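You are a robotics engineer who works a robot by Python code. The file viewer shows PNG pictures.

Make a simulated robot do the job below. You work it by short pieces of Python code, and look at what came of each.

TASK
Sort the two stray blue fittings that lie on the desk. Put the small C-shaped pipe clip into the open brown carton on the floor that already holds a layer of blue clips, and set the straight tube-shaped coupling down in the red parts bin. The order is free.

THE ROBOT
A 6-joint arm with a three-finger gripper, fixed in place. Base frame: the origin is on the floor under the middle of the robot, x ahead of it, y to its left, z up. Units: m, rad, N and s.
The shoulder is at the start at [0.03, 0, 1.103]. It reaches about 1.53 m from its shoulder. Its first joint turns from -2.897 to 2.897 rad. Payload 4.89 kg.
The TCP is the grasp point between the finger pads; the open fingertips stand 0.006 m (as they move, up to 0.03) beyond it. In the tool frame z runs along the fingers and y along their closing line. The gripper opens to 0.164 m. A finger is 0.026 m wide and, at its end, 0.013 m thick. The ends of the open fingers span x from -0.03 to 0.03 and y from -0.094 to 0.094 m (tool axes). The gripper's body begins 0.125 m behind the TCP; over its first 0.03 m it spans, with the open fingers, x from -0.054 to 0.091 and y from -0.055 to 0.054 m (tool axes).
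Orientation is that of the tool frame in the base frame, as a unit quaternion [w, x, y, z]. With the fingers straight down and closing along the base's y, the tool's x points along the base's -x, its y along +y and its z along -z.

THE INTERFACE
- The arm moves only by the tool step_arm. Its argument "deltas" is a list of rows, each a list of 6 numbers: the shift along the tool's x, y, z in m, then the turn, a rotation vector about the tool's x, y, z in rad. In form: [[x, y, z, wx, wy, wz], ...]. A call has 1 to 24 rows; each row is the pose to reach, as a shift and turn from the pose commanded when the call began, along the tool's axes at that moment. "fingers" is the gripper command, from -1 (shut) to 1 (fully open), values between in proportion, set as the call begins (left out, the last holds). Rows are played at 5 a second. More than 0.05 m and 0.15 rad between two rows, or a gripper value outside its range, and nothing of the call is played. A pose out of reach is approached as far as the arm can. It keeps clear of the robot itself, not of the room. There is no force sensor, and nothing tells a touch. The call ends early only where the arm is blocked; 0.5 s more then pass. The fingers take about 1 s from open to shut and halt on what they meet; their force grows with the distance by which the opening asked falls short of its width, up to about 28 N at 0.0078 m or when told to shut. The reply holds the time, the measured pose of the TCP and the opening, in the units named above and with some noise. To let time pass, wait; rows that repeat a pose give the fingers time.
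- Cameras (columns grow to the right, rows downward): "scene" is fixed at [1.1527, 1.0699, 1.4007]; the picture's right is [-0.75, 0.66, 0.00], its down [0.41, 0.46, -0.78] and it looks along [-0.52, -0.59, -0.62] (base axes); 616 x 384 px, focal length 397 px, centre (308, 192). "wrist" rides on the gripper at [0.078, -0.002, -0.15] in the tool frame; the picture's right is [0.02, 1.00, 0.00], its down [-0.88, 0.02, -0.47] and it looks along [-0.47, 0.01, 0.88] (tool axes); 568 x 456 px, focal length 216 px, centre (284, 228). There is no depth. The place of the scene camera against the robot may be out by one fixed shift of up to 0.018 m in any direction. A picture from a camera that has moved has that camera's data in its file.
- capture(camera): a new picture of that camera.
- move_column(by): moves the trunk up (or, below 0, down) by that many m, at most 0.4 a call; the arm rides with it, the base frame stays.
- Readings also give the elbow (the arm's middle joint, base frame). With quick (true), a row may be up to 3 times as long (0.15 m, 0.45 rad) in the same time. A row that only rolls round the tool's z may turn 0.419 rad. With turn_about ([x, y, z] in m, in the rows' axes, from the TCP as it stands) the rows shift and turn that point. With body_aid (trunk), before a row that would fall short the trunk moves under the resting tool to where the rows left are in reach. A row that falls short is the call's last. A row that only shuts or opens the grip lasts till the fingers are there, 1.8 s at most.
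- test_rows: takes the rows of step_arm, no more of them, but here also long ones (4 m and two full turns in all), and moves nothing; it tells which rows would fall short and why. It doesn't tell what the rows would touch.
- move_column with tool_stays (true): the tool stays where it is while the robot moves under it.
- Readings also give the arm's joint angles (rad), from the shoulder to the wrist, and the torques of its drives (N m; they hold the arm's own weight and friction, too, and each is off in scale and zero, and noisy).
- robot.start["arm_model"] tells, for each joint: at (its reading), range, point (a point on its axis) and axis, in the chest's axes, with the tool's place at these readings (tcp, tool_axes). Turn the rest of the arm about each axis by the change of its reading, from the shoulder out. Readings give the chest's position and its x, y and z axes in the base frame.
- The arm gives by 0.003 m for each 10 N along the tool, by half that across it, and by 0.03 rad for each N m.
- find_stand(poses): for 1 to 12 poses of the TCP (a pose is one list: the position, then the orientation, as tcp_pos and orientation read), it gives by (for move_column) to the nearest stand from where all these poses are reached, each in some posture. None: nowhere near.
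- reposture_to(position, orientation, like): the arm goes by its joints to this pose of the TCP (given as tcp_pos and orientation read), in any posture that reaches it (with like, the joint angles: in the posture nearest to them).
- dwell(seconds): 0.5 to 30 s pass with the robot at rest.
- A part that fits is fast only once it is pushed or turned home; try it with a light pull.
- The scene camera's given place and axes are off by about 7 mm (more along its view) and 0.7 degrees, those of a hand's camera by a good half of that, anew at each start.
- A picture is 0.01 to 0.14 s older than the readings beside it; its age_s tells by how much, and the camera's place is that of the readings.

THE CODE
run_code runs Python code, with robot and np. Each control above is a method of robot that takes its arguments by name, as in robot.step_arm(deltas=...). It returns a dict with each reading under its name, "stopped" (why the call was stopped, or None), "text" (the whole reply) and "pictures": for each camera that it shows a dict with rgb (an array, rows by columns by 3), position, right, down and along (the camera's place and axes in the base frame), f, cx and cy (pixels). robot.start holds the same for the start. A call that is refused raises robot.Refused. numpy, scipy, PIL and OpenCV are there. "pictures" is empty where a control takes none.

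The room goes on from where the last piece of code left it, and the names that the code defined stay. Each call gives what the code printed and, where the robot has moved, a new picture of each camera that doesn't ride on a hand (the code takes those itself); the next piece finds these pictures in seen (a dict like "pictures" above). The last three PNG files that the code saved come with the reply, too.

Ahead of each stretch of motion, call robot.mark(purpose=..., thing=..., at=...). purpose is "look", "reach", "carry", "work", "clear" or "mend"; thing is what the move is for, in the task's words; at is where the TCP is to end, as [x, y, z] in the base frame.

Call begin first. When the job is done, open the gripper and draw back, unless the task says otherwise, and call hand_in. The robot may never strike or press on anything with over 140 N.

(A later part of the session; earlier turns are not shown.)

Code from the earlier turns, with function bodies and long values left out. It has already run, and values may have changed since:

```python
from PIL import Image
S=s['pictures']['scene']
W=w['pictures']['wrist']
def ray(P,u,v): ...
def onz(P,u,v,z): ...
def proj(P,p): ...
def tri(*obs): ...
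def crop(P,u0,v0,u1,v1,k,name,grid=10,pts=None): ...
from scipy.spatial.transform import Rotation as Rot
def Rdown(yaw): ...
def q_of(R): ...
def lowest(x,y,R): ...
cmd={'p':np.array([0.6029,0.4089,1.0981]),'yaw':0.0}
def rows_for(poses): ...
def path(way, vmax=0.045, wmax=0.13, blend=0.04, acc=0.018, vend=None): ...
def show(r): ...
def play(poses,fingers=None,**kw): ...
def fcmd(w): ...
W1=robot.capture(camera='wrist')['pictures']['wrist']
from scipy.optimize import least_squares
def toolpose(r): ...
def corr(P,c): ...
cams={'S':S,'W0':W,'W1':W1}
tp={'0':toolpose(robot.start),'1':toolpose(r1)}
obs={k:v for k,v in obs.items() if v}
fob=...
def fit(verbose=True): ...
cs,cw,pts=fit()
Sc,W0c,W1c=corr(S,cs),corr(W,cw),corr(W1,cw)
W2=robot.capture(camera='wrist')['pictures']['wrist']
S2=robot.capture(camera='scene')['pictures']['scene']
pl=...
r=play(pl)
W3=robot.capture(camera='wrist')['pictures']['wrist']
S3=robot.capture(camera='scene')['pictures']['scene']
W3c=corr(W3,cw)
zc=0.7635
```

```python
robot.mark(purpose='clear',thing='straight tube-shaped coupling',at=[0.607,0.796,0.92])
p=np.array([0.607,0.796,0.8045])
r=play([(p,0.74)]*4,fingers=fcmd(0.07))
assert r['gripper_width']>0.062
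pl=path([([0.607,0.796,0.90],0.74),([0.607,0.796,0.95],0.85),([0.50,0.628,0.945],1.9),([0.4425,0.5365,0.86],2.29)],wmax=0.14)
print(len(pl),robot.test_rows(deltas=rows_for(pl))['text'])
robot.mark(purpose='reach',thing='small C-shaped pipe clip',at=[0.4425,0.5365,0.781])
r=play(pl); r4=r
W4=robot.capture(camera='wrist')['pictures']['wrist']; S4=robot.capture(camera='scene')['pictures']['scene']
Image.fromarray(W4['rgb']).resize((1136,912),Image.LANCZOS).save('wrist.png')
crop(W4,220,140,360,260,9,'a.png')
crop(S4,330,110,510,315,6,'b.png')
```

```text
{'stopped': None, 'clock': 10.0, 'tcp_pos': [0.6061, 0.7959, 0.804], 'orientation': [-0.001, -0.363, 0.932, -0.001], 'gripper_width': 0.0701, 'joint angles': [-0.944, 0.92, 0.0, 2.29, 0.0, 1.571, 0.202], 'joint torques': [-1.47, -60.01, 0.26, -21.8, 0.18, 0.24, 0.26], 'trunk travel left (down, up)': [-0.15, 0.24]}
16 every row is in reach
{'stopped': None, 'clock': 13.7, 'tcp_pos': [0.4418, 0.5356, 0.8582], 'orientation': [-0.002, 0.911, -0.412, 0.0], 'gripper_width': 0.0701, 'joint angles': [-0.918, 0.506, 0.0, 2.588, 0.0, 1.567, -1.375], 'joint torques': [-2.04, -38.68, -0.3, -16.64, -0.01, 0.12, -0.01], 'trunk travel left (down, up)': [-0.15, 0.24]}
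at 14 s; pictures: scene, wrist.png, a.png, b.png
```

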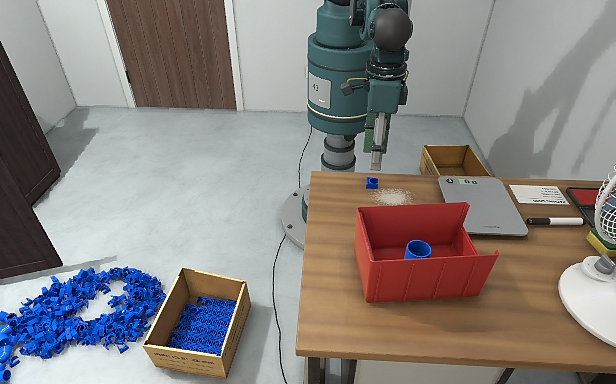

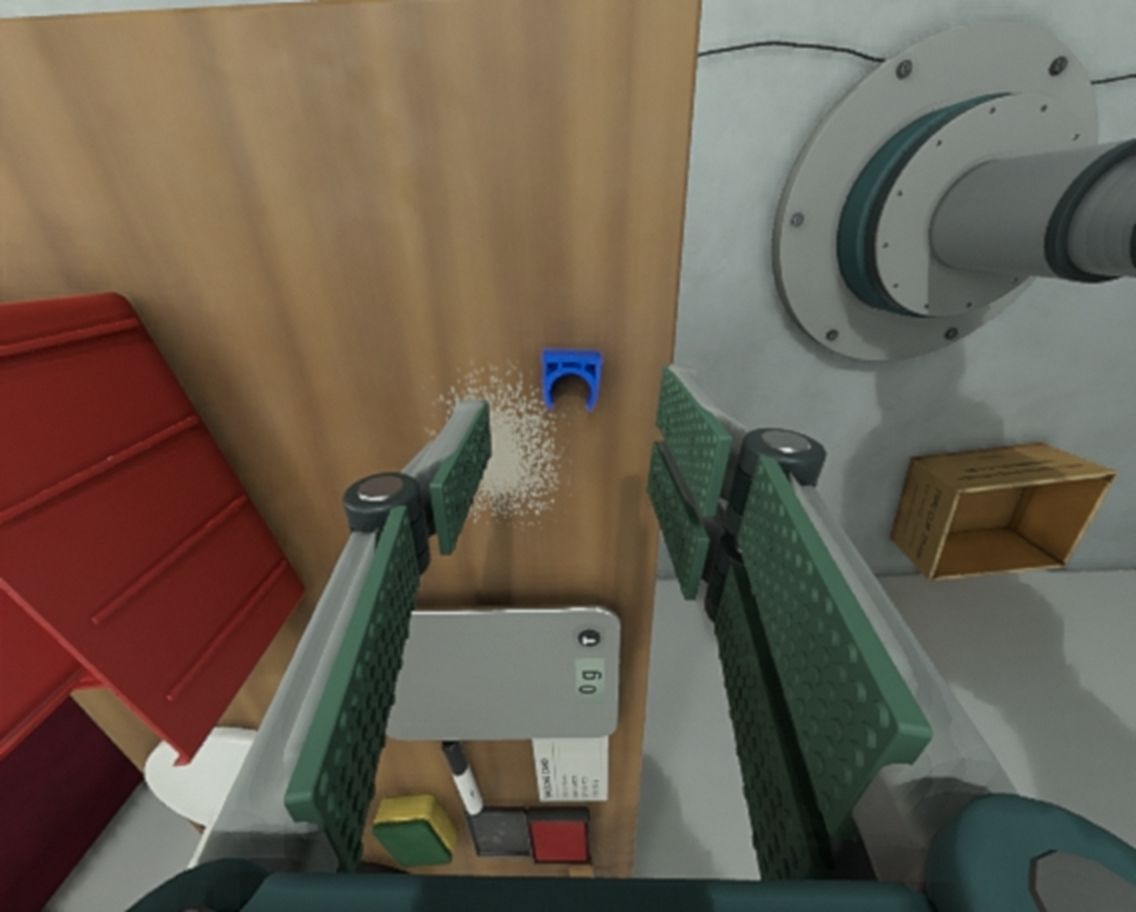

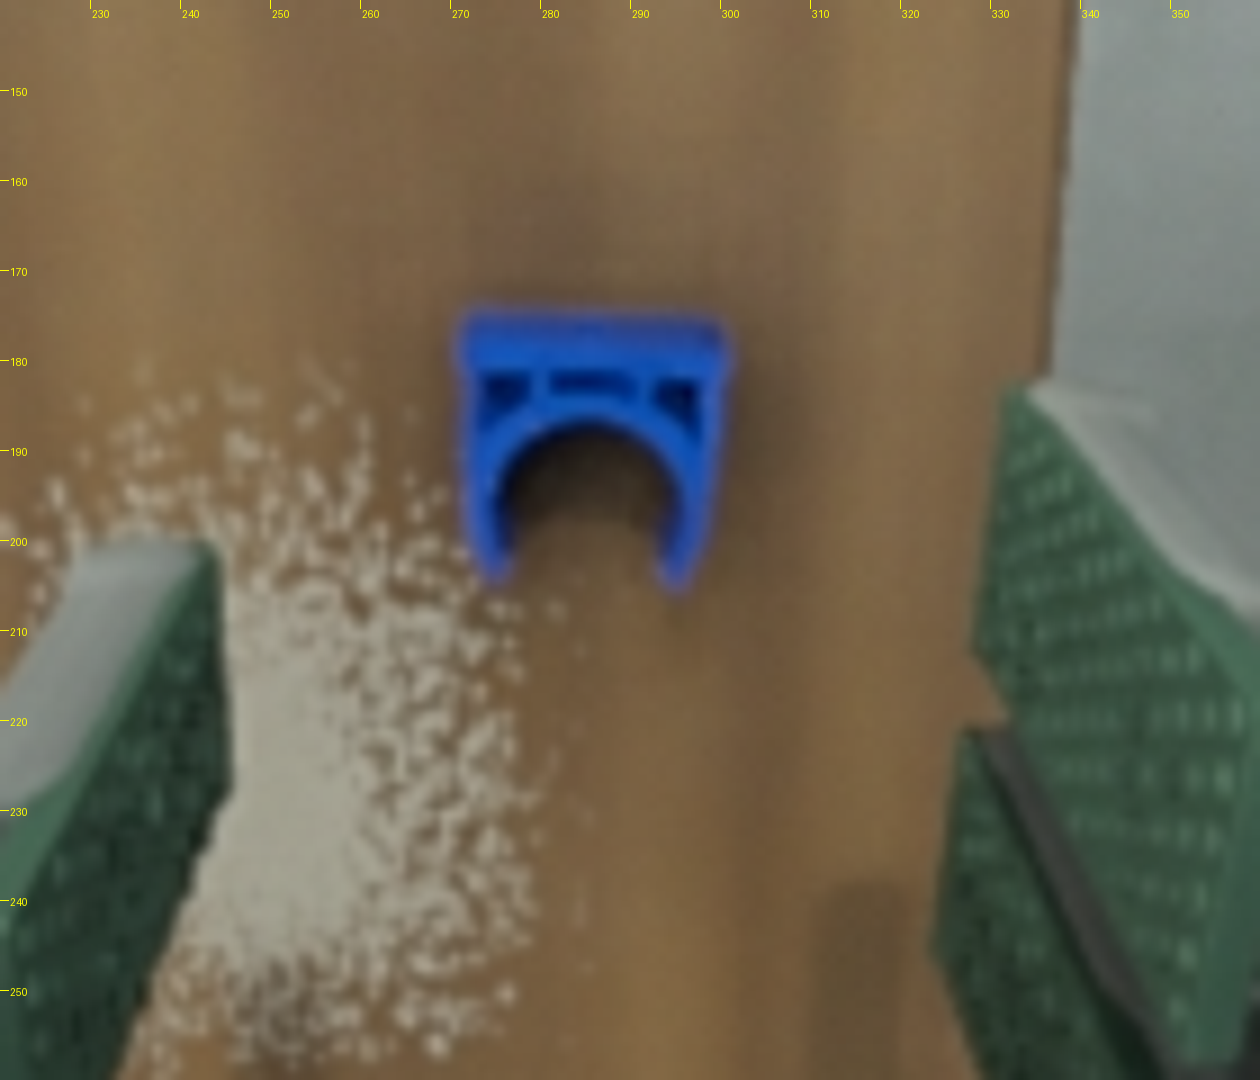

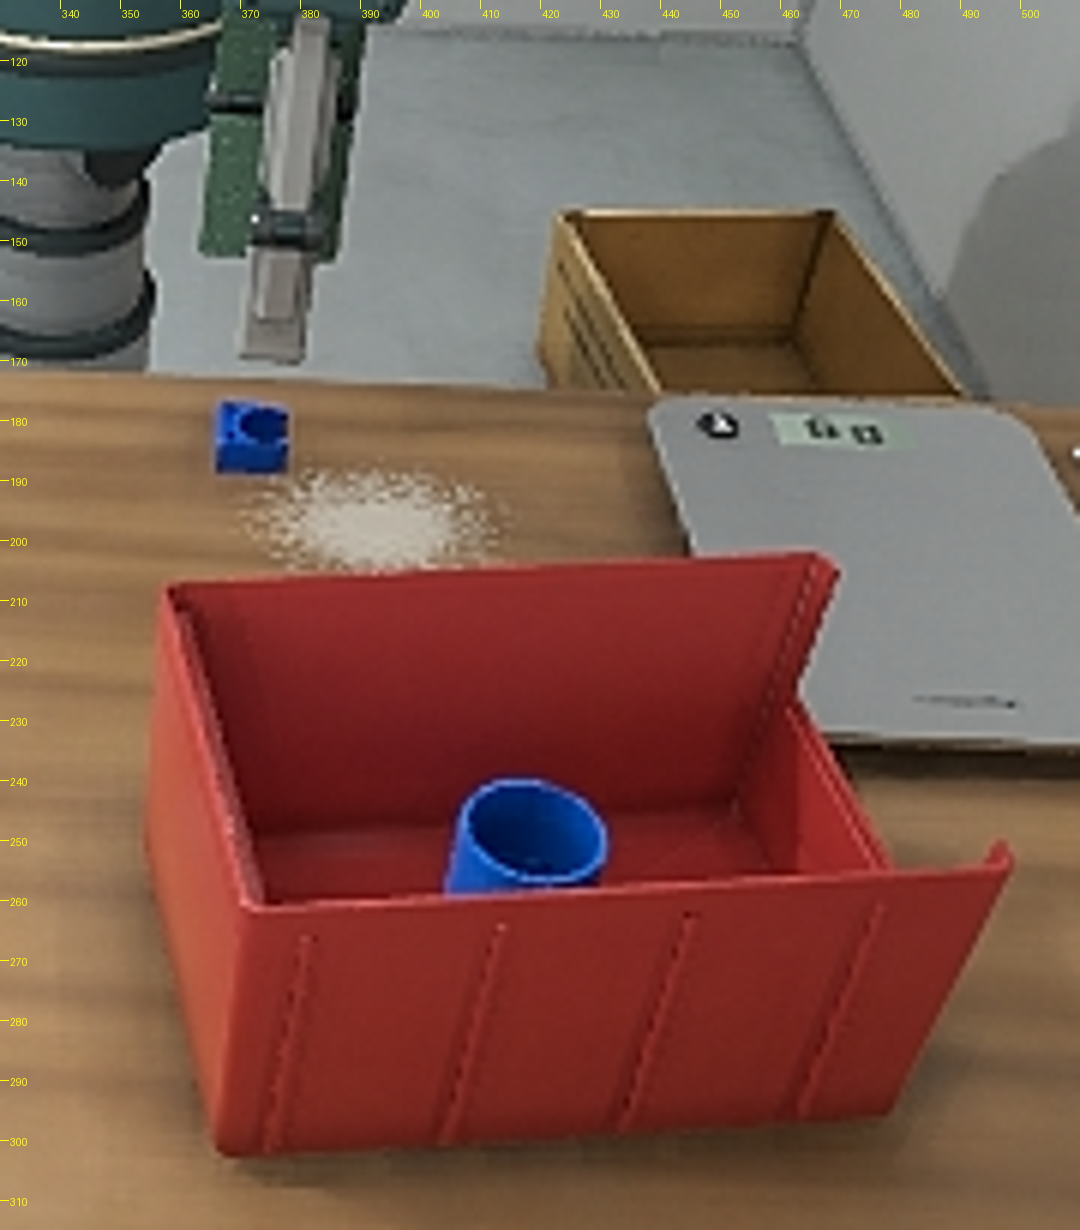

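```python
cams['W4']=W4; tp['4']=toolpose(r4)
obs['clipA']+=[('W4',300.8,178)]; obs['clipB']+=[('W4',271,177.5)]
obs['holeA']=[('W0',353.3,60.3),('W4',295.7,184.5)]; obs['holeB']=[('W0',359.7,71.7),('W4',275.8,184)]
obs['tipA']=[('W0',365.3,48.5),('W4',295,204.8)]; obs['tipB']=[('W0',371.7,61.3),('W4',275,204)]
obs['pile']=[('W0',397,62),('S',393,198)]
obs['binfoot']=[('W0',400,180.5),('S',354.3,251),('W4',122/2,295/2)]
fob+=[('W4','4',0.013,-1,0,0.0701,244.3,200.5),('W4','4',-0.013,-1,0,0.0701,246,227.5),('W4','4',0.03,1,0,0.0701,331.5,182.5),('W4','4',0.004,1,0,0.0701,328,212),('W4','4',-0.004,1,0,0.0701,326.7,220.7),('W4','4',-0.03,1,0,0.0701,323.3,245.5),
('S','4',0.013,-1,0.012,0.0701,370,169.7),('S','4',-0.013,-1,0.012,0.0701,380.5,170.3),('S','4',0.03,1,0,0.0701,363,152.5),('S','4',-0.03,1,0,0.0701,386,153.5)]
cs,cw,pts=fit()
Sc,W0c,W4c=corr(S,cs),corr(W,cw),corr(W4,cw)
zc=np.mean([pts[k][2] for k in ('clipA','clipB','holeA','holeB','tipA','tipB')]); print(zc)
c=np.array([onz(W4c,u,v,zc) for u,v in [(271,177.5),(300.8,178),(295,205.5),(275,204.7),(272,197),(299.5,198)]])
p4,R4=tp['4']; print(Rdown(2.29).inv().apply(c-p4).round(4))
# clip's height from the near face in the scene picture
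for z in (0.743,0.745,0.747,0.749): print(z,onz(Sc,366,188.7,z).round(4),onz(W4c,271.5,174.2,z).round(4),pts['clipB'].round(4))
```

```text
dc S [0.5 0. ] [0.514  0.3771 0.7469]
dc W0 [-0.2  0.2] [0.514  0.3771 0.7469]
clipA S [-0.  0.] [0.4387 0.515  0.7655]
clipA W0 [ 0.3 -0.4] [0.4387 0.515  0.7655]
clipA W4 [-0.2 -0.4] [0.4387 0.515  0.7655]
clipB S [-0.   0.1] [0.4627 0.5365 0.765 ]
clipB W0 [ 0.9 -0.1] [0.4627 0.5365 0.765 ]
clipB W4 [ 0.3 -0.5] [0.4627 0.5365 0.765 ]
binTL S [-0.5 -0.4] [0.653  0.6681 0.873 ]
binTL W0 [ 0.1 -0.4] [0.653  0.6681 0.873 ]
binTL W1 [0.2 0. ] [0.653  0.6681 0.873 ]
binNL S [ 0.7 -0. ] [0.7417 0.785  0.8714]
binNL W1 [-0.1  0.2] [0.7417 0.785  0.8714]
cpl S [0.3 0.1] [0.7626 0.694  0.8155]
cpl W1 [-0.1  0.1] [0.7626 0.694  0.8155]
c1 S [0.2 0.1] [ 0.798  -0.0797  0.1572]
c1 W0 [-0.2  0.3] [ 0.798  -0.0797  0.1572]
c1 W1 [-0.1 -0.1] [ 0.798  -0.0797  0.1572]
c2 S [0.4 0.3] [0.6434 0.146  0.1536]
c2 W0 [-0.2  0.5] [0.6434 0.146  0.1536]
c2 W1 [-0.3 -0.1] [0.6434 0.146  0.1536]
c3 S [-0.4  0.1] [0.8875 0.3584 0.1539]
c3 W0 [0.6 0.2] [0.8875 0.3584 0.1539]
c3 W1 [-0.6 -0.4] [0.8875 0.3584 0.1539]
c4 S [-0. -0.] [1.0649 0.1409 0.1491]
c4 W0 [ 0. -0.] [1.0649 0.1409 0.1491]
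holeA W0 [ 0. -0.] [0.4388 0.523  0.772 ]
holeA W4 [-0. -0.] [0.4388 0.523  0.772 ]
holeB W0 [-0.  0.] [0.4539 0.5388 0.7656]
holeB W4 [0. 0.] [0.4539 0.5388 0.7656]
tipA W0 [-0.2  0. ] [0.421  0.5422 0.7655]
tipA W4 [-0.   0.1] [0.421  0.5422 0.7655]
tipB W0 [-0. -0.] [0.4366 0.5603 0.7559]
tipB W4 [-0.  0.] [0.4366 0.5603 0.7559]
pile W0 [-0.1  0.1] [0.4351 0.6096 0.7472]
pile S [ 0.2 -0.1] [0.4351 0.6096 0.7472]
binfoot W0 [0.  0.1] [0.6534 0.6739 0.7491]
binfoot S [ 0.1 -0. ] [0.6534 0.6739 0.7491]
binfoot W4 [ 0. -0.] [0.6534 0.6739 0.7491]
f S 0 [ 1.2 -0.2]
f S 0 [ 0.8 -0.2]
f S 0 [0.1 0.7]
f S 0 [0.6 0.8]
f W0 0 [-0.1 -0.5]
f W0 0 [1.1 2.3]
f W0 0 [-0.2 -0.2]
f W0 0 [-0.5 -0.4]
f W0 0 [-0.3 -0.2]
f W0 0 [0.1 0.6]
f W1 1 [2.1 0.3]
f W1 1 [1.8 0.9]
f W1 1 [-1.   1.2]
f W1 1 [-1.1  1.4]
f W1 1 [-0.7  0.5]
f W1 1 [-0.9  1. ]
f S 1 [-0.4  0.5]
f S 1 [-1.2  0.4]
f S 1 [-0.7  1. ]
f W4 4 [-1.5 -1.6]
f W4 4 [-1.3 -0. ]
f W4 4 [ 0.6 -2.3]
f W4 4 [ 0.1 -0.8]
f W4 4 [ 0.3 -0.8]
f W4 4 [0.3 0.4]
f S 4 [-1.3 -1. ]
f S 4 [-1.3 -0.8]
f S 4 [-0.6 -1.5]
f S 4 [-0.9 -0.9]
scene [ 0.0001 -0.0046  0.0056  0.0059  0.0067 -0.0053] wrist [-0.0014 -0.0024  0.0084  0.0113 -0.0019 -0.0037] tips {0.0701: np.float64(0.0224), 0.0855: np.float64(0.029), 0.1637: np.float64(0.0051)}
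0.7649313249529658
[[ 0.0125 -0.0166  0.0933]
 [ 0.0128  0.0162  0.0933]
 [-0.0197  0.0114  0.0933]
 [-0.0194 -0.012   0.0933]
 [-0.01   -0.0155  0.0933]
 [-0.0103  0.0161  0.0933]]
0.743 [0.4548 0.5324 0.743 ] [0.4619 0.5389 0.743 ] [0.4627 0.5365 0.765 ]
0.745 [0.4569 0.534  0.745 ] [0.4622 0.5385 0.745 ] [0.4627 0.5365 0.765 ]
0.747 [0.4591 0.5357 0.747 ] [0.4624 0.538  0.747 ] [0.4627 0.5365 0.765 ]
0.749 [0.4612 0.5373 0.749 ] [0.4626 0.5376 0.749 ] [0.4627 0.5365 0.765 ]
at 14 s; pictures: none, as the robot has not moved
```

```python
c4=robot.capture(camera='wrist'); print(c4['text'])
W4b=c4['pictures']['wrist']
print(W4['position'],W4b['position'],W4['along'],W4b['along'],W4['age_s'])
def camM(P): return np.array([P['right'],P['down'],P['along']]).T
p0,R0=tp['0']; mR=R0.inv().as_matrix()@camM(W); mp=R0.inv().apply(W['position']-p0)
def tool_from(P):
    R=Rot.from_matrix(camM(P)@mR.T); return P['position']-R.apply(mp),R
for n,P,k in (('W1',W1,'1'),('W4',W4,'4'),('W4b',W4b,'4')):
    p,R=tool_from(P); print(n,p.round(4),tp[k][0],(R*tp[k][1].inv()).as_rotvec().round(4))
crop(W4b,220,140,360,260,9,'a.png')
```

```text
taken
[0.4924 0.4796 1.0092] [0.4924 0.4796 1.0092] [-0.3188  0.3501 -0.8808] [-0.3188  0.3501 -0.8808] 0.08
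W1 [0.7661 0.6904 0.9099] [0.7681 0.6901 0.9089] [0.0006 0.0009 0.0035]
W4 [0.4394 0.5376 0.8591] [0.4418 0.5356 0.8582] [-0.0019 -0.0004  0.0023]
W4b [0.4394 0.5376 0.8591] [0.4418 0.5356 0.8582] [-0.0019 -0.0004  0.0023]
at 14 s; pictures: a.png
```

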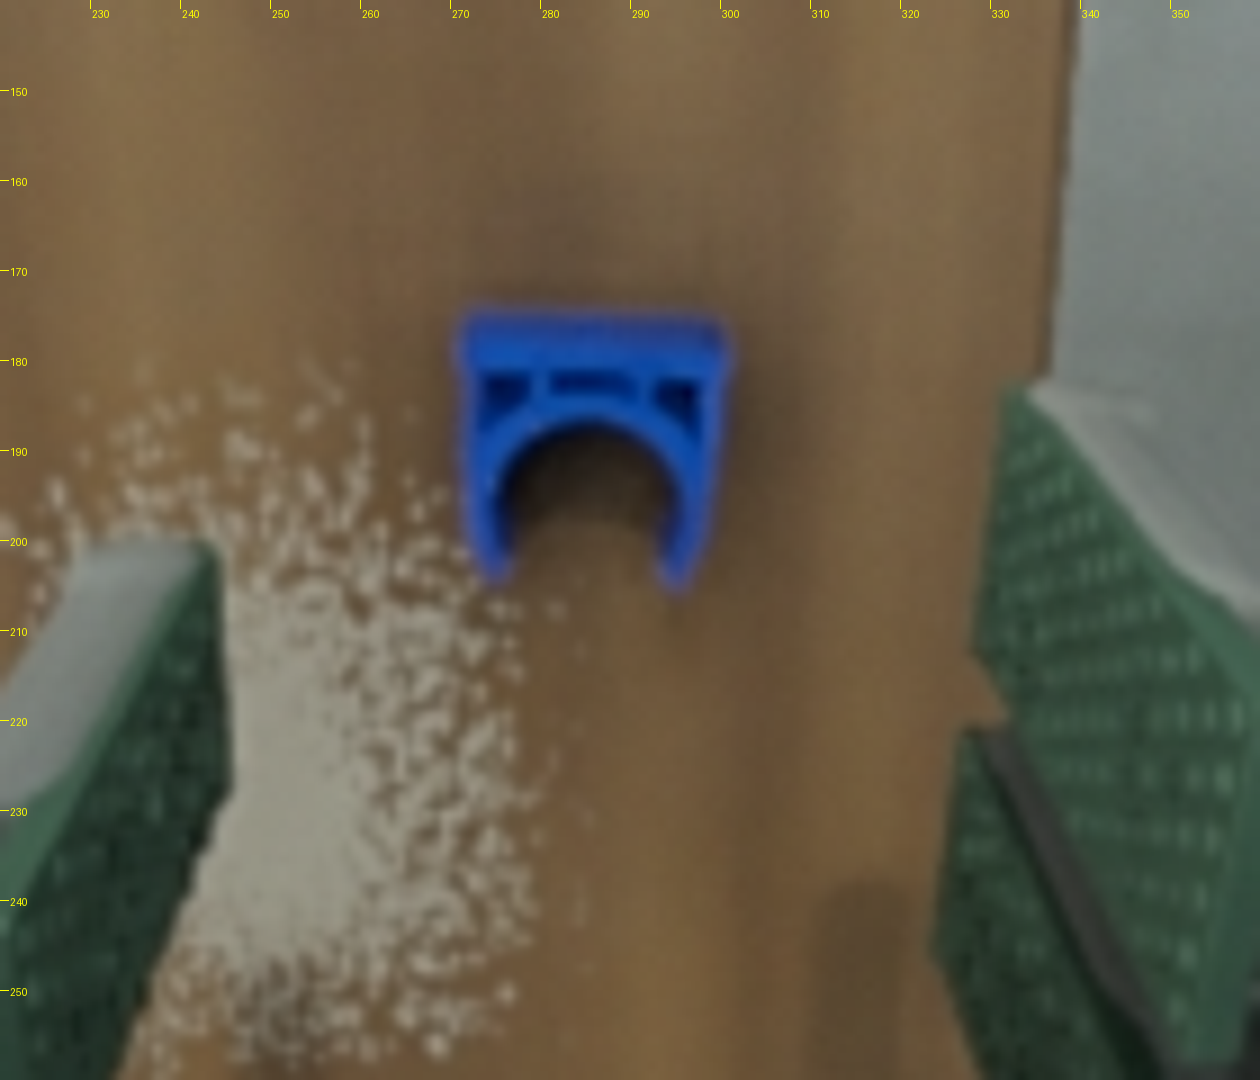

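```python
view={'W0':'0','W1':'1','W4':'4'}
mp0=np.array([0.078,-0.002,-0.15])
def fit2(verbose=False):
    names=list(obs); ws=sorted({f[5] for f in fob}); ks=sorted(tp)
    o1=12+len(ws); o=o1+6*len(ks)
    x0=np.r_[np.zeros(12),[0.006 if w>0.16 else 0.027 for w in ws],np.zeros(6*len(ks)),np.concatenate([pts[n] if n in pts else tri(*[(cams[c],u,v) for c,u,v in obs[n]])[0] for n in names])]
    def build(x):
        T={k:(tp[k][0]+x[o1+6*i:o1+6*i+3],Rot.from_rotvec(x[o1+6*i+3:o1+6*i+6])*tp[k][1]) for i,k in enumerate(ks)}
        C={'S':corr(S,x[:6])}
        for c,k in view.items():
            p,R=T[k]; Q=dict(cams[c]); Q['position']=p+R.apply(mp0); Q['right'],Q['down'],Q['along']=(R.as_matrix()@mR).T
            C[c]=corr(Q,x[6:12])
        return T,C
    def res(x,pr=False):
        T,C=build(x)
        out=[x[:3]/[0.012,0.012,0.015],x[3:6]/0.01,x[6:9]/[0.003,0.003,0.006],x[9:12]/0.006,[(x[12+ws.index(0.1637)]-0.006)/0.0015],x[o1:o]/np.tile([0.001]*3+[0.003]*3,len(ks))]
        for i,n in enumerate(names):
            for c,u,v in obs[n]:
                e=proj(C[c],x[o+3*i:o+3*i+3])-[u,v]; out.append(e/0.6)
                if pr: print(n,c,e.round(1),x[o+3*i:o+3*i+3].round(4))
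        for c,k,tx,sy,ey,w,u,v in fob:
            p,R=T[k]; e=proj(C[c],p+R.apply([tx,sy*(w/2+ey),x[12+ws.index(w)]]))-[u,v]; out.append(e/0.8)
            if pr: print('f',c,k,e.round(1))
        return np.concatenate(out)
    sol=least_squares(res,x0,x_scale=0.01); x=sol.x
    if verbose: res(x,True)
    print('cost',sol.cost,'scene',x[:6].round(4),'wrist',x[6:12].round(4),'tips',dict(zip(ws,x[12:o1].round(4))),x[o1:o].round(4).reshape(-1,6))
    return (*build(x),{n:x[o+3*i:o+3+3*i] for i,n in enumerate(names)},x)
T,C,pts,xs=fit2()
for n in pts: print(n,pts[n].round(4))
zc=np.mean([pts[k][2] for k in ('clipA','clipB')])
c=np.array([onz(C['W4'],u,v,zc) for u,v in [(271,177.5),(300.8,178),(295,205.5),(275,204.7),(272,197),(299.5,198)]])
print(Rdown(2.29).inv().apply(c-T['4'][0]).round(4), c.round(4))
for z in (0.745,0.747,0.749): print(z,onz(C['S'],366,188.7,z).round(4))
```

```text
cost 18.46531140231693 scene [ 0.0021 -0.0068  0.0091  0.0038  0.0033  0.0018] wrist [-0.0007 -0.0036  0.0081  0.005  -0.0039 -0.0059] tips {0.0701: np.float64(0.0274), 0.0855: np.float64(0.0263), 0.1637: np.float64(0.0052)} [[ 0.0001  0.0001  0.0002  0.0006  0.      0.0004]
 [-0.0002 -0.0003 -0.0001 -0.      0.0008 -0.0003]
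 [ 0.0002  0.0002 -0.0001 -0.0001 -0.001   0.0005]]
dc [0.5164 0.3767 0.7472]
clipA [0.4409 0.5141 0.7644]
clipB [0.4649 0.5356 0.7641]
binTL [0.6554 0.668  0.873 ]
binNL [0.7435 0.7834 0.8721]
cpl [0.7643 0.6932 0.8173]
c1 [ 0.8023 -0.0783  0.1665]
c2 [0.6488 0.1454 0.16  ]
c3 [0.892  0.3563 0.1605]
c4 [1.0684 0.1412 0.1597]
holeA [0.4416 0.5216 0.7735]
holeB [0.4569 0.5367 0.7695]
tipA [0.4234 0.5412 0.7652]
tipB [0.4394 0.5587 0.7575]
pile [0.4375 0.6087 0.746 ]
binfoot [0.6553 0.6727 0.7495]
[[ 0.0148 -0.0174  0.0939]
 [ 0.0152  0.0153  0.0939]
 [-0.0174  0.0106  0.0939]
 [-0.0171 -0.0128  0.0939]
 [-0.0077 -0.0163  0.0939]
 [-0.008   0.0153  0.0939]] [[0.4648 0.5361 0.7642]
 [0.4404 0.5143 0.7642]
 [0.4225 0.5419 0.7642]
 [0.4403 0.5571 0.7642]
 [0.4491 0.5524 0.7642]
 [0.4252 0.5317 0.7642]]
0.745 [0.4602 0.534  0.745 ]
0.747 [0.4623 0.5356 0.747 ]
0.749 [0.4643 0.5372 0.749 ]
at 14 s; pictures: none, as the robot has not moved
```

```python
robot.mark(purpose='reach',thing='small C-shaped pipe clip',at=[0.4452,0.5343,0.7825])
r=play(path([([0.4452,0.5343,0.82],2.30),([0.4452,0.5343,0.7825],2.30)],vmax=0.03,vend=0.007))
assert r['stopped'] is None
r=play([(cmd['p'],cmd['yaw'])],fingers=-1); r5=r
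W5=robot.capture(camera='wrist')['pictures']['wrist']; S5=robot.capture(camera='scene')['pictures']['scene']
crop(W5,210,150,370,310,7,'a.png')
crop(S5,340,140,410,210,13,'b.png')
```

```text
{'stopped': None, 'clock': 14.9, 'tcp_pos': [0.4446, 0.5328, 0.781], 'orientation': [0.0, 0.913, -0.409, 0.0], 'gripper_width': 0.0701, 'joint angles': [-0.909, 0.637, 0.0, 2.724, 0.0, 1.569, -1.389], 'joint torques': [-1.02, -43.46, 0.3, -12.5, 0.02, 0.1, 0.18], 'trunk travel left (down, up)': [-0.15, 0.24]}
{'stopped': None, 'clock': 15.9, 'tcp_pos': [0.4443, 0.5324, 0.7815], 'orientation': [0.0, 0.913, -0.409, 0.0], 'gripper_width': 0.0334, 'joint angles': [-0.911, 0.637, 0.0, 2.724, 0.0, 1.569, -1.389], 'joint torques': [-1.47, -42.18, -0.13, -13.38, 0.24, 0.27, -0.02], 'trunk travel left (down, up)': [-0.15, 0.24]}
at 16 s; pictures: scene, a.png, b.png
```

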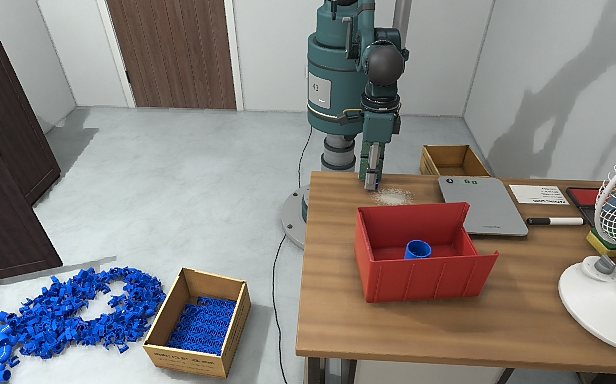

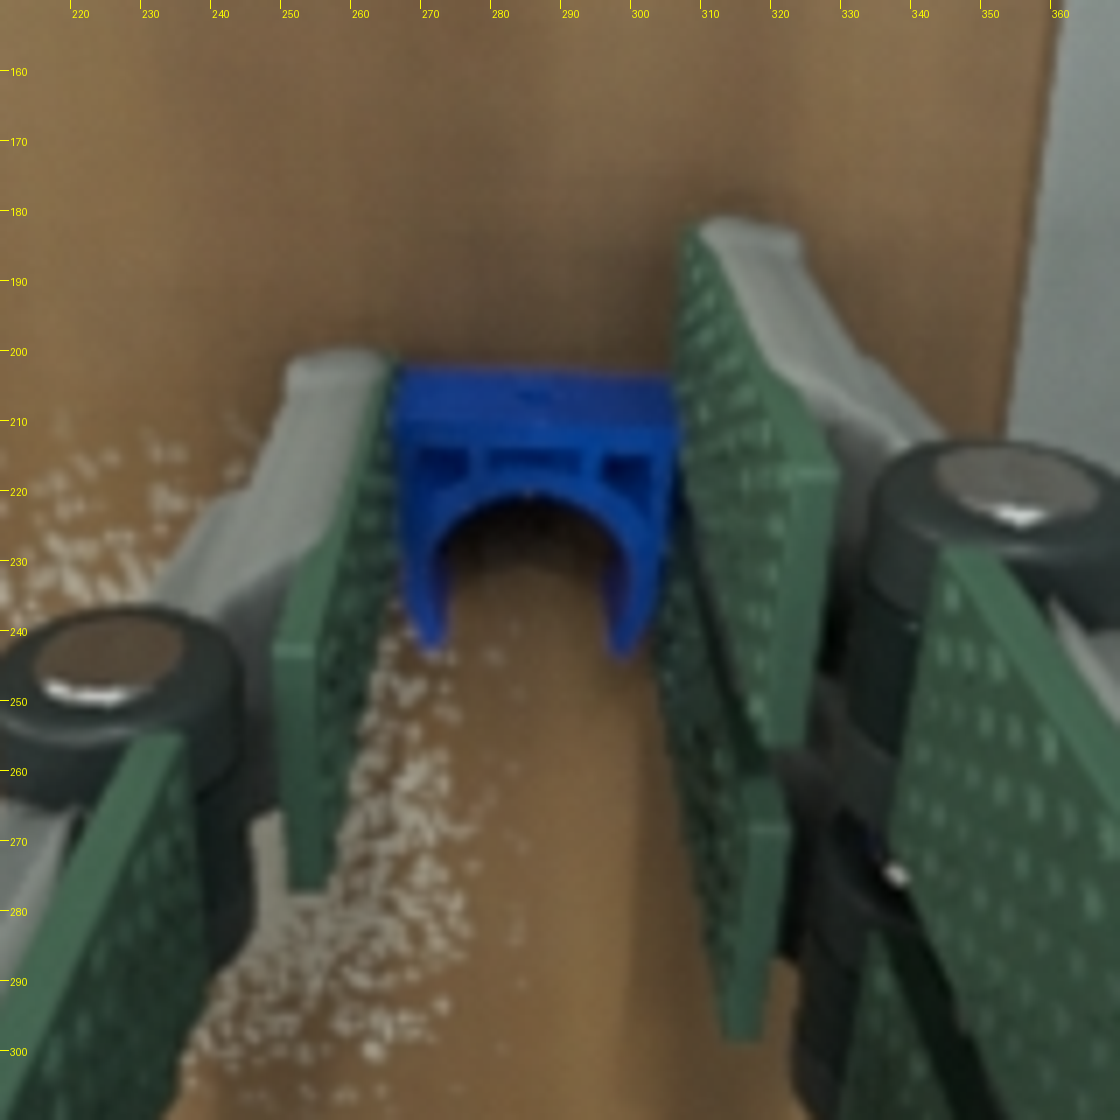

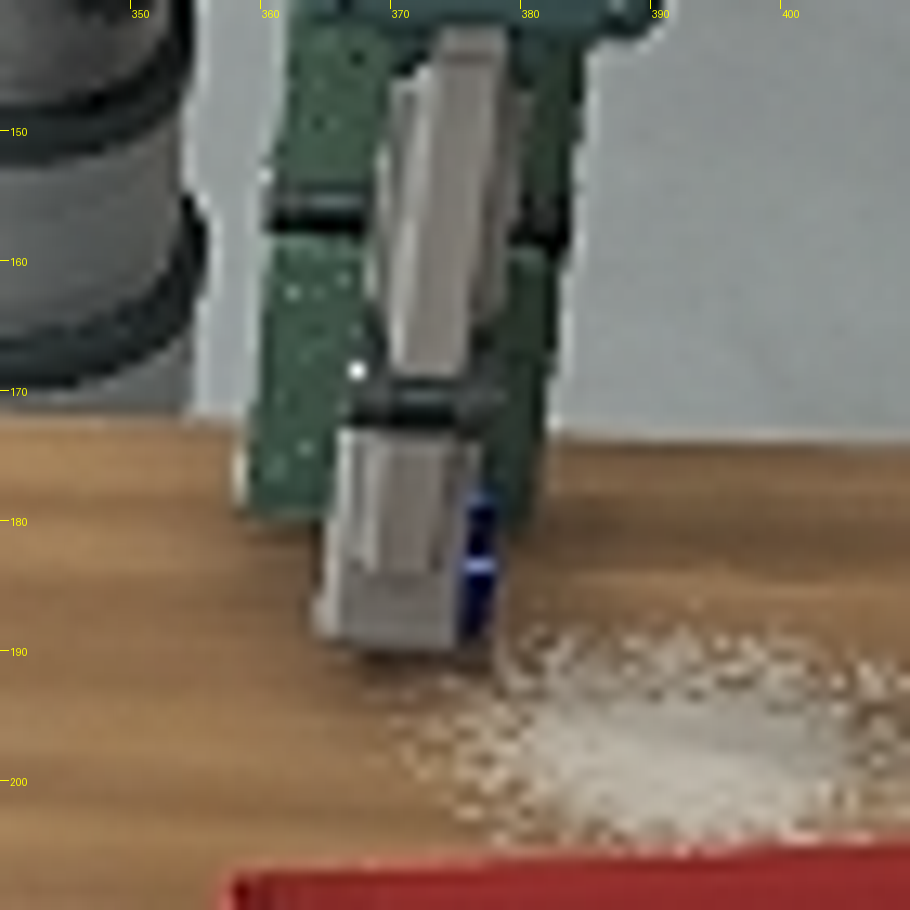

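```python
for zf in (0.34,0.345,0.35):
    pl=path([([0.4452,0.5343,0.84],2.30),([0.66,0.27,0.82],2.30),([0.842,0.146,0.60],2.30),([0.85,0.141,zf],2.30)],vmax=0.048,blend=0.07,acc=0.02)
    print(zf,len(pl),robot.test_rows(deltas=rows_for(pl))['text'])
print(np.array([p for p,y in pl]).round(3))
```

```text
0.34 22 every row is in reach
0.345 21 every row is in reach
0.35 21 every row is in reach
[[0.445 0.534 0.802]
 [0.457 0.519 0.832]
 [0.487 0.483 0.836]
 [0.517 0.446 0.833]
 [0.547 0.409 0.83 ]
 [0.577 0.372 0.828]
 [0.607 0.335 0.825]
 [0.638 0.299 0.819]
 [0.669 0.267 0.802]
 [0.699 0.244 0.773]
 [0.727 0.225 0.74 ]
 [0.754 0.206 0.706]
 [0.782 0.187 0.672]
 [0.81  0.168 0.638]
 [0.831 0.153 0.598]
 [0.842 0.146 0.552]
 [0.845 0.144 0.505]
 [0.847 0.143 0.457]
 [0.848 0.142 0.41 ]
 [0.849 0.141 0.37 ]
 [0.85  0.141 0.35 ]]
at 16 s; pictures: scene
```

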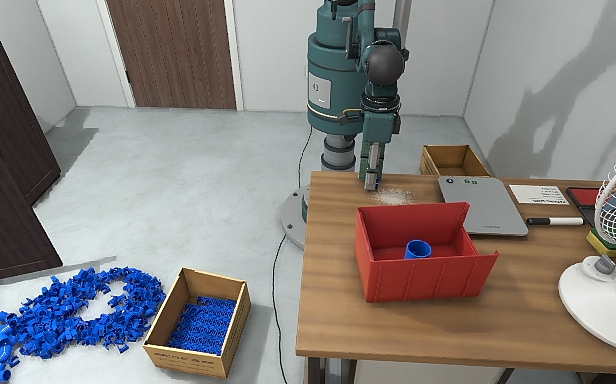

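```python
pl=path([([0.4452,0.5343,0.84],2.30),([0.66,0.27,0.82],2.30),([0.842,0.146,0.60],2.30),([0.847,0.141,0.34],2.30)],vmax=0.048,blend=0.07,acc=0.02)
print(len(pl),robot.test_rows(deltas=rows_for(pl))['text'])
robot.mark(purpose='carry',thing='small C-shaped pipe clip',at=[0.847,0.141,0.19])
r=play(pl); r6=r
W6=robot.capture(camera='wrist')['pictures']['wrist']; S6=robot.capture(camera='scene')['pictures']['scene']
Image.fromarray(W6['rgb']).resize((1136,912),Image.LANCZOS).save('wrist.png')
Image.fromarray(S6['rgb']).resize((1540,960),Image.LANCZOS).save('scene.png')
```

```text
22 every row is in reach
{'stopped': None, 'clock': 20.8, 'tcp_pos': [0.847, 0.1397, 0.341], 'orientation': [0.0, 0.913, -0.409, 0.001], 'gripper_width': 0.0334, 'joint angles': [-0.171, 1.459, 0.0, 2.887, 0.0, 1.569, -2.129], 'joint torques': [-0.37, -55.84, -0.96, -9.02, 0.14, 0.1, 0.1], 'trunk travel left (down, up)': [-0.15, 0.24]}
at 21 s; pictures: scene, wrist.png, scene.png
```

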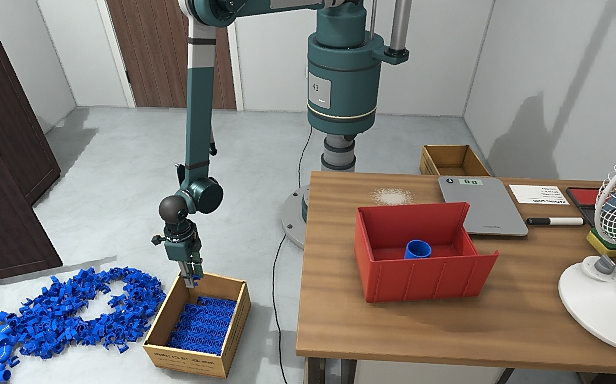

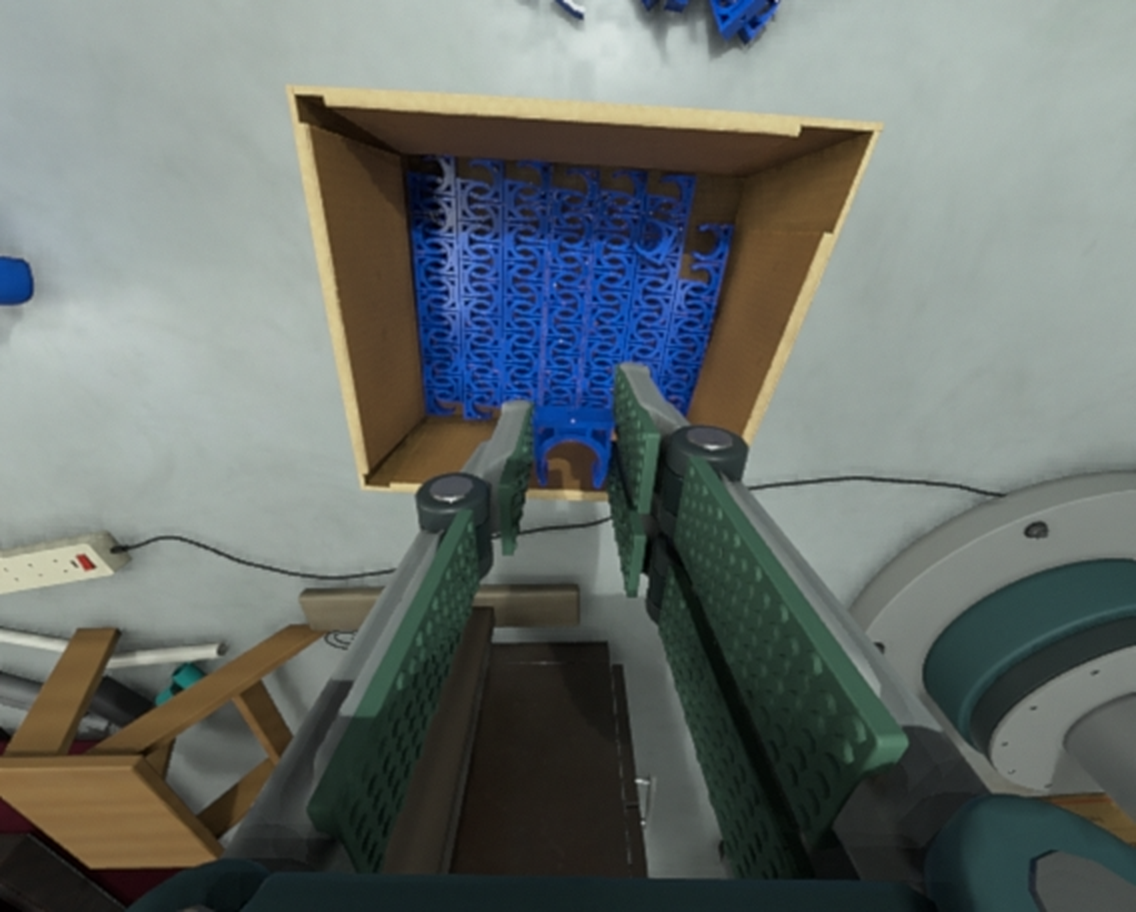

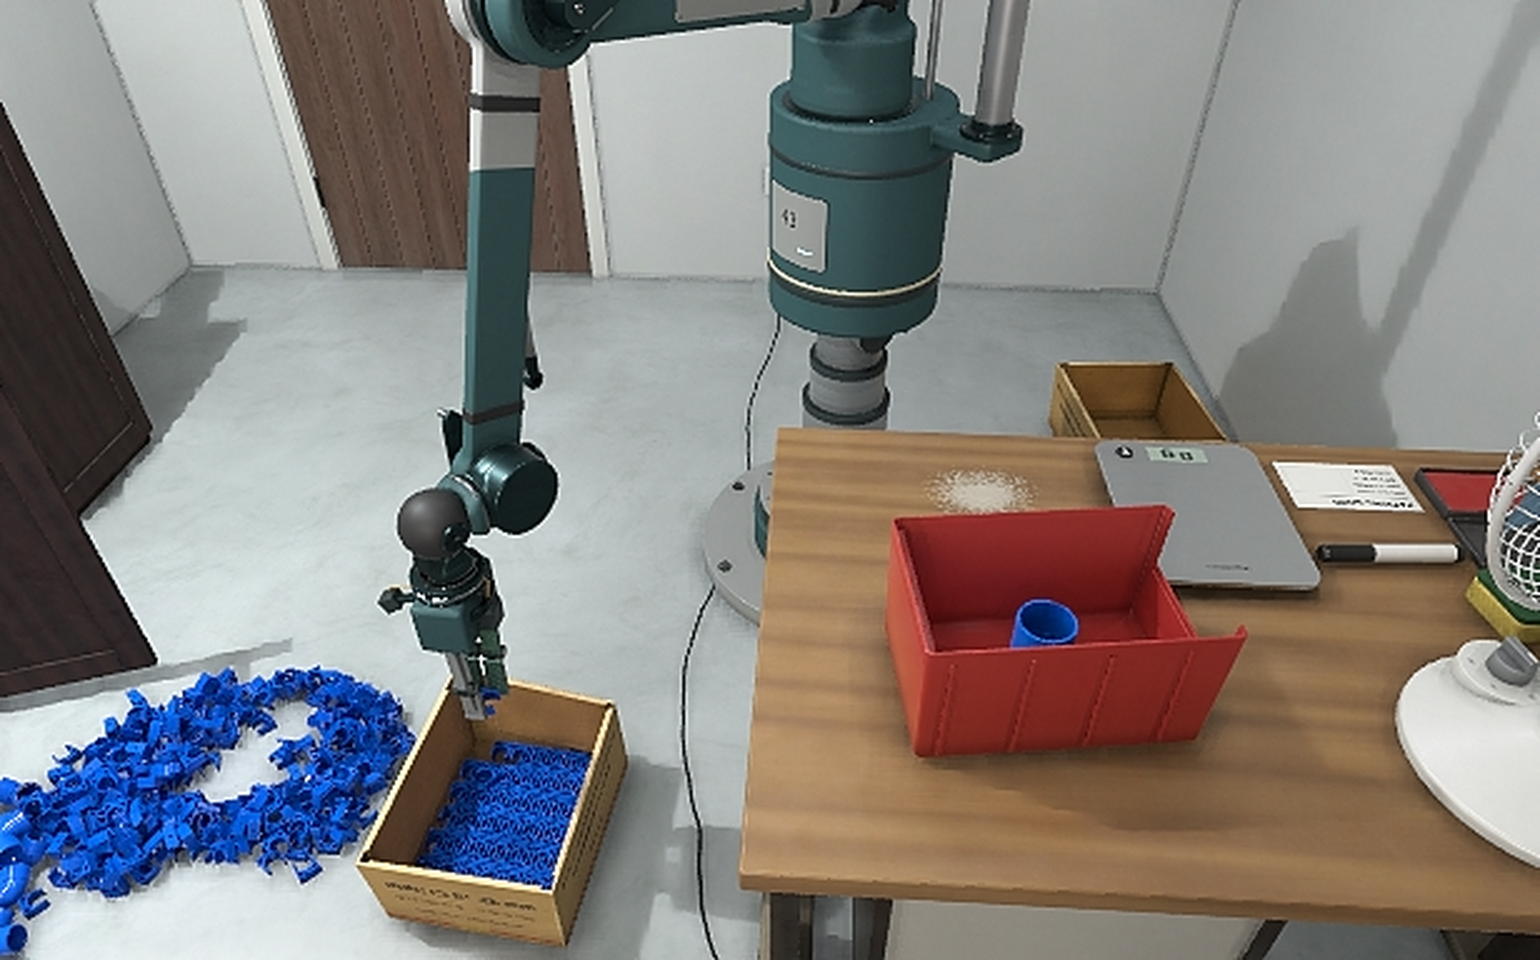

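```python
robot.mark(purpose='carry',thing='small C-shaped pipe clip',at=[0.847,0.141,0.19])
r=robot.move_column(by=-0.15); print(r['text']); r7=r
cmd['p']=cmd['p']+[0,0,-0.15]
W7=robot.capture(camera='wrist')['pictures']['wrist']; S7=robot.capture(camera='scene')['pictures']['scene']
Image.fromarray(W7['rgb']).resize((1136,912),Image.LANCZOS).save('wrist.png')
crop(S7,130,230,270,384,7,'b.png')
```

```text
clock: 23.1
tcp_pos: [0.8454, 0.1411, 0.1939]
orientation: [0.0, 0.913, -0.409, 0.0]
gripper_width: 0.0334
joint angles: [-0.171, 1.459, 0.0, 2.887, 0.0, 1.569, -2.129]
joint torques: [-1.97, -55.99, 0.08, -9.56, 0.16, 0.29, 0.01]
elbow: [0.6106, 0.0978, 1.0163]
trunk travel left (down, up): [0.0, 0.39]
chest position: [0.0005, 0.0002, 0.9542]
chest axes: [[1.0, 0.0, -0.0001], [0.0, 1.0, 0.0], [0.0001, 0.0, 1.0]]
at 23 s; pictures: scene, wrist.png, b.png
```

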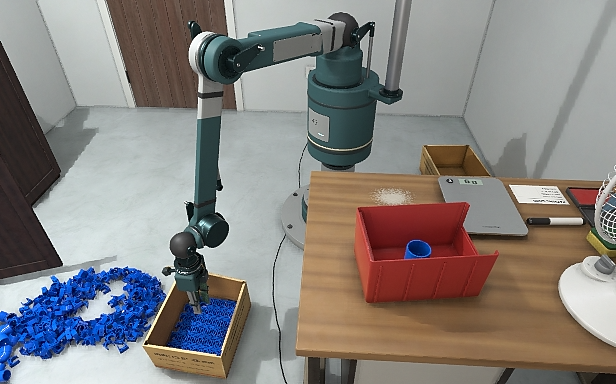

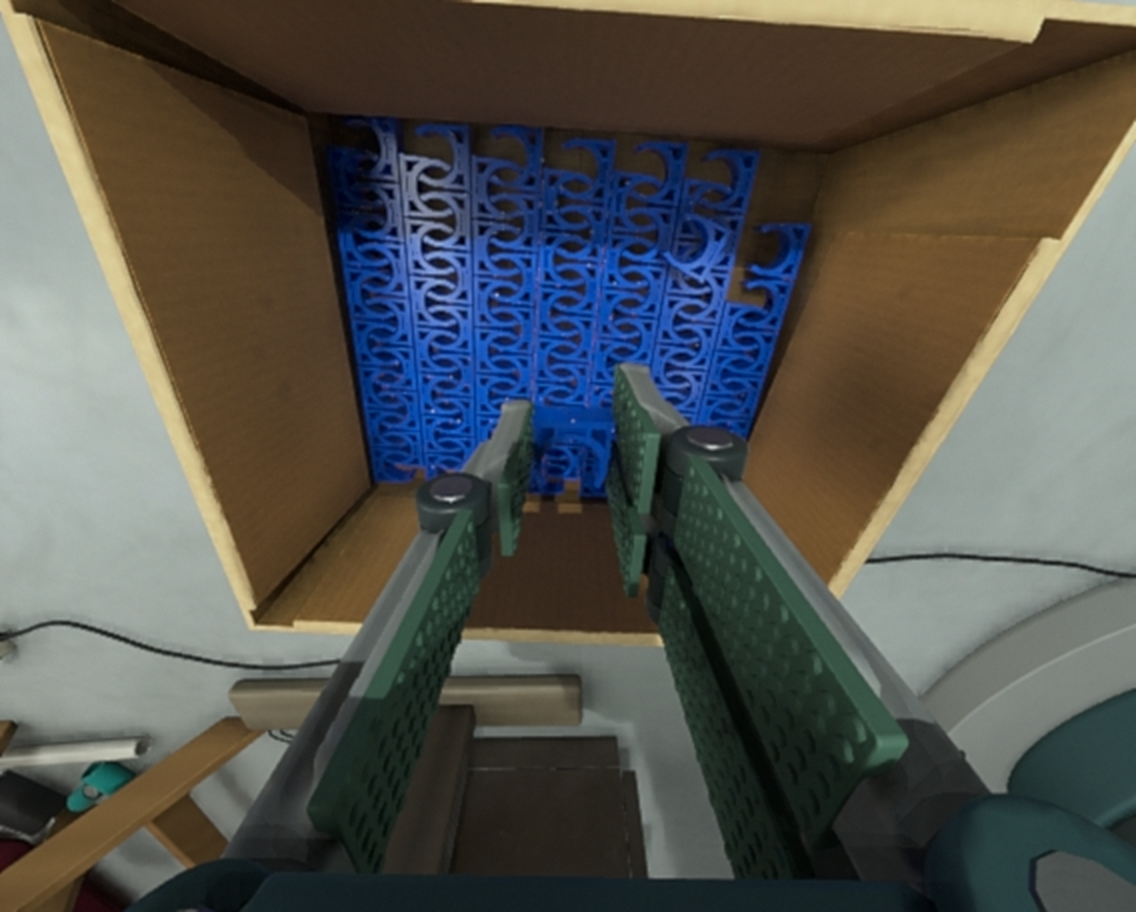

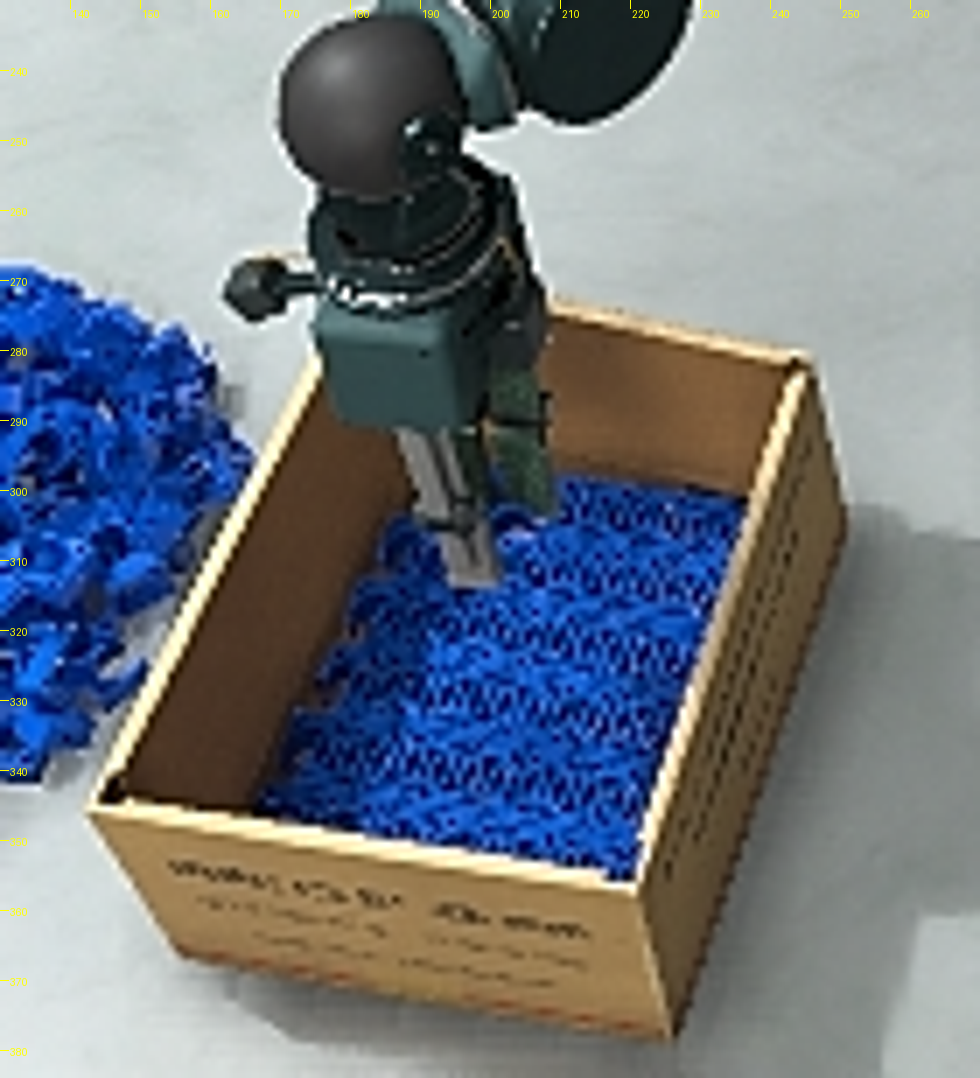

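```python
robot.mark(purpose='clear',thing='small C-shaped pipe clip',at=[0.847,0.141,0.19])
r=play([(cmd['p'],cmd['yaw'])]*4,fingers=fcmd(0.09))
W8=robot.capture(camera='wrist')['pictures']['wrist']; S8=robot.capture(camera='scene')['pictures']['scene']
crop(W8,150,40,430,280,4,'a.png',grid=20)
crop(W7,150,40,430,280,4,'c.png',grid=20)
```

```text
{'stopped': None, 'clock': 25.1, 'tcp_pos': [0.8456, 0.141, 0.1929], 'orientation': [0.0, 0.913, -0.409, 0.0], 'gripper_width': 0.0895, 'joint angles': [-0.171, 1.461, 0.0, 2.887, 0.0, 1.569, -2.129], 'joint torques': [-2.44, -56.93, 0.26, -7.89, 0.2, 0.28, 0.15], 'trunk travel left (down, up)': [0.0, 0.39]}
at 25 s; pictures: scene, a.png, c.png
```

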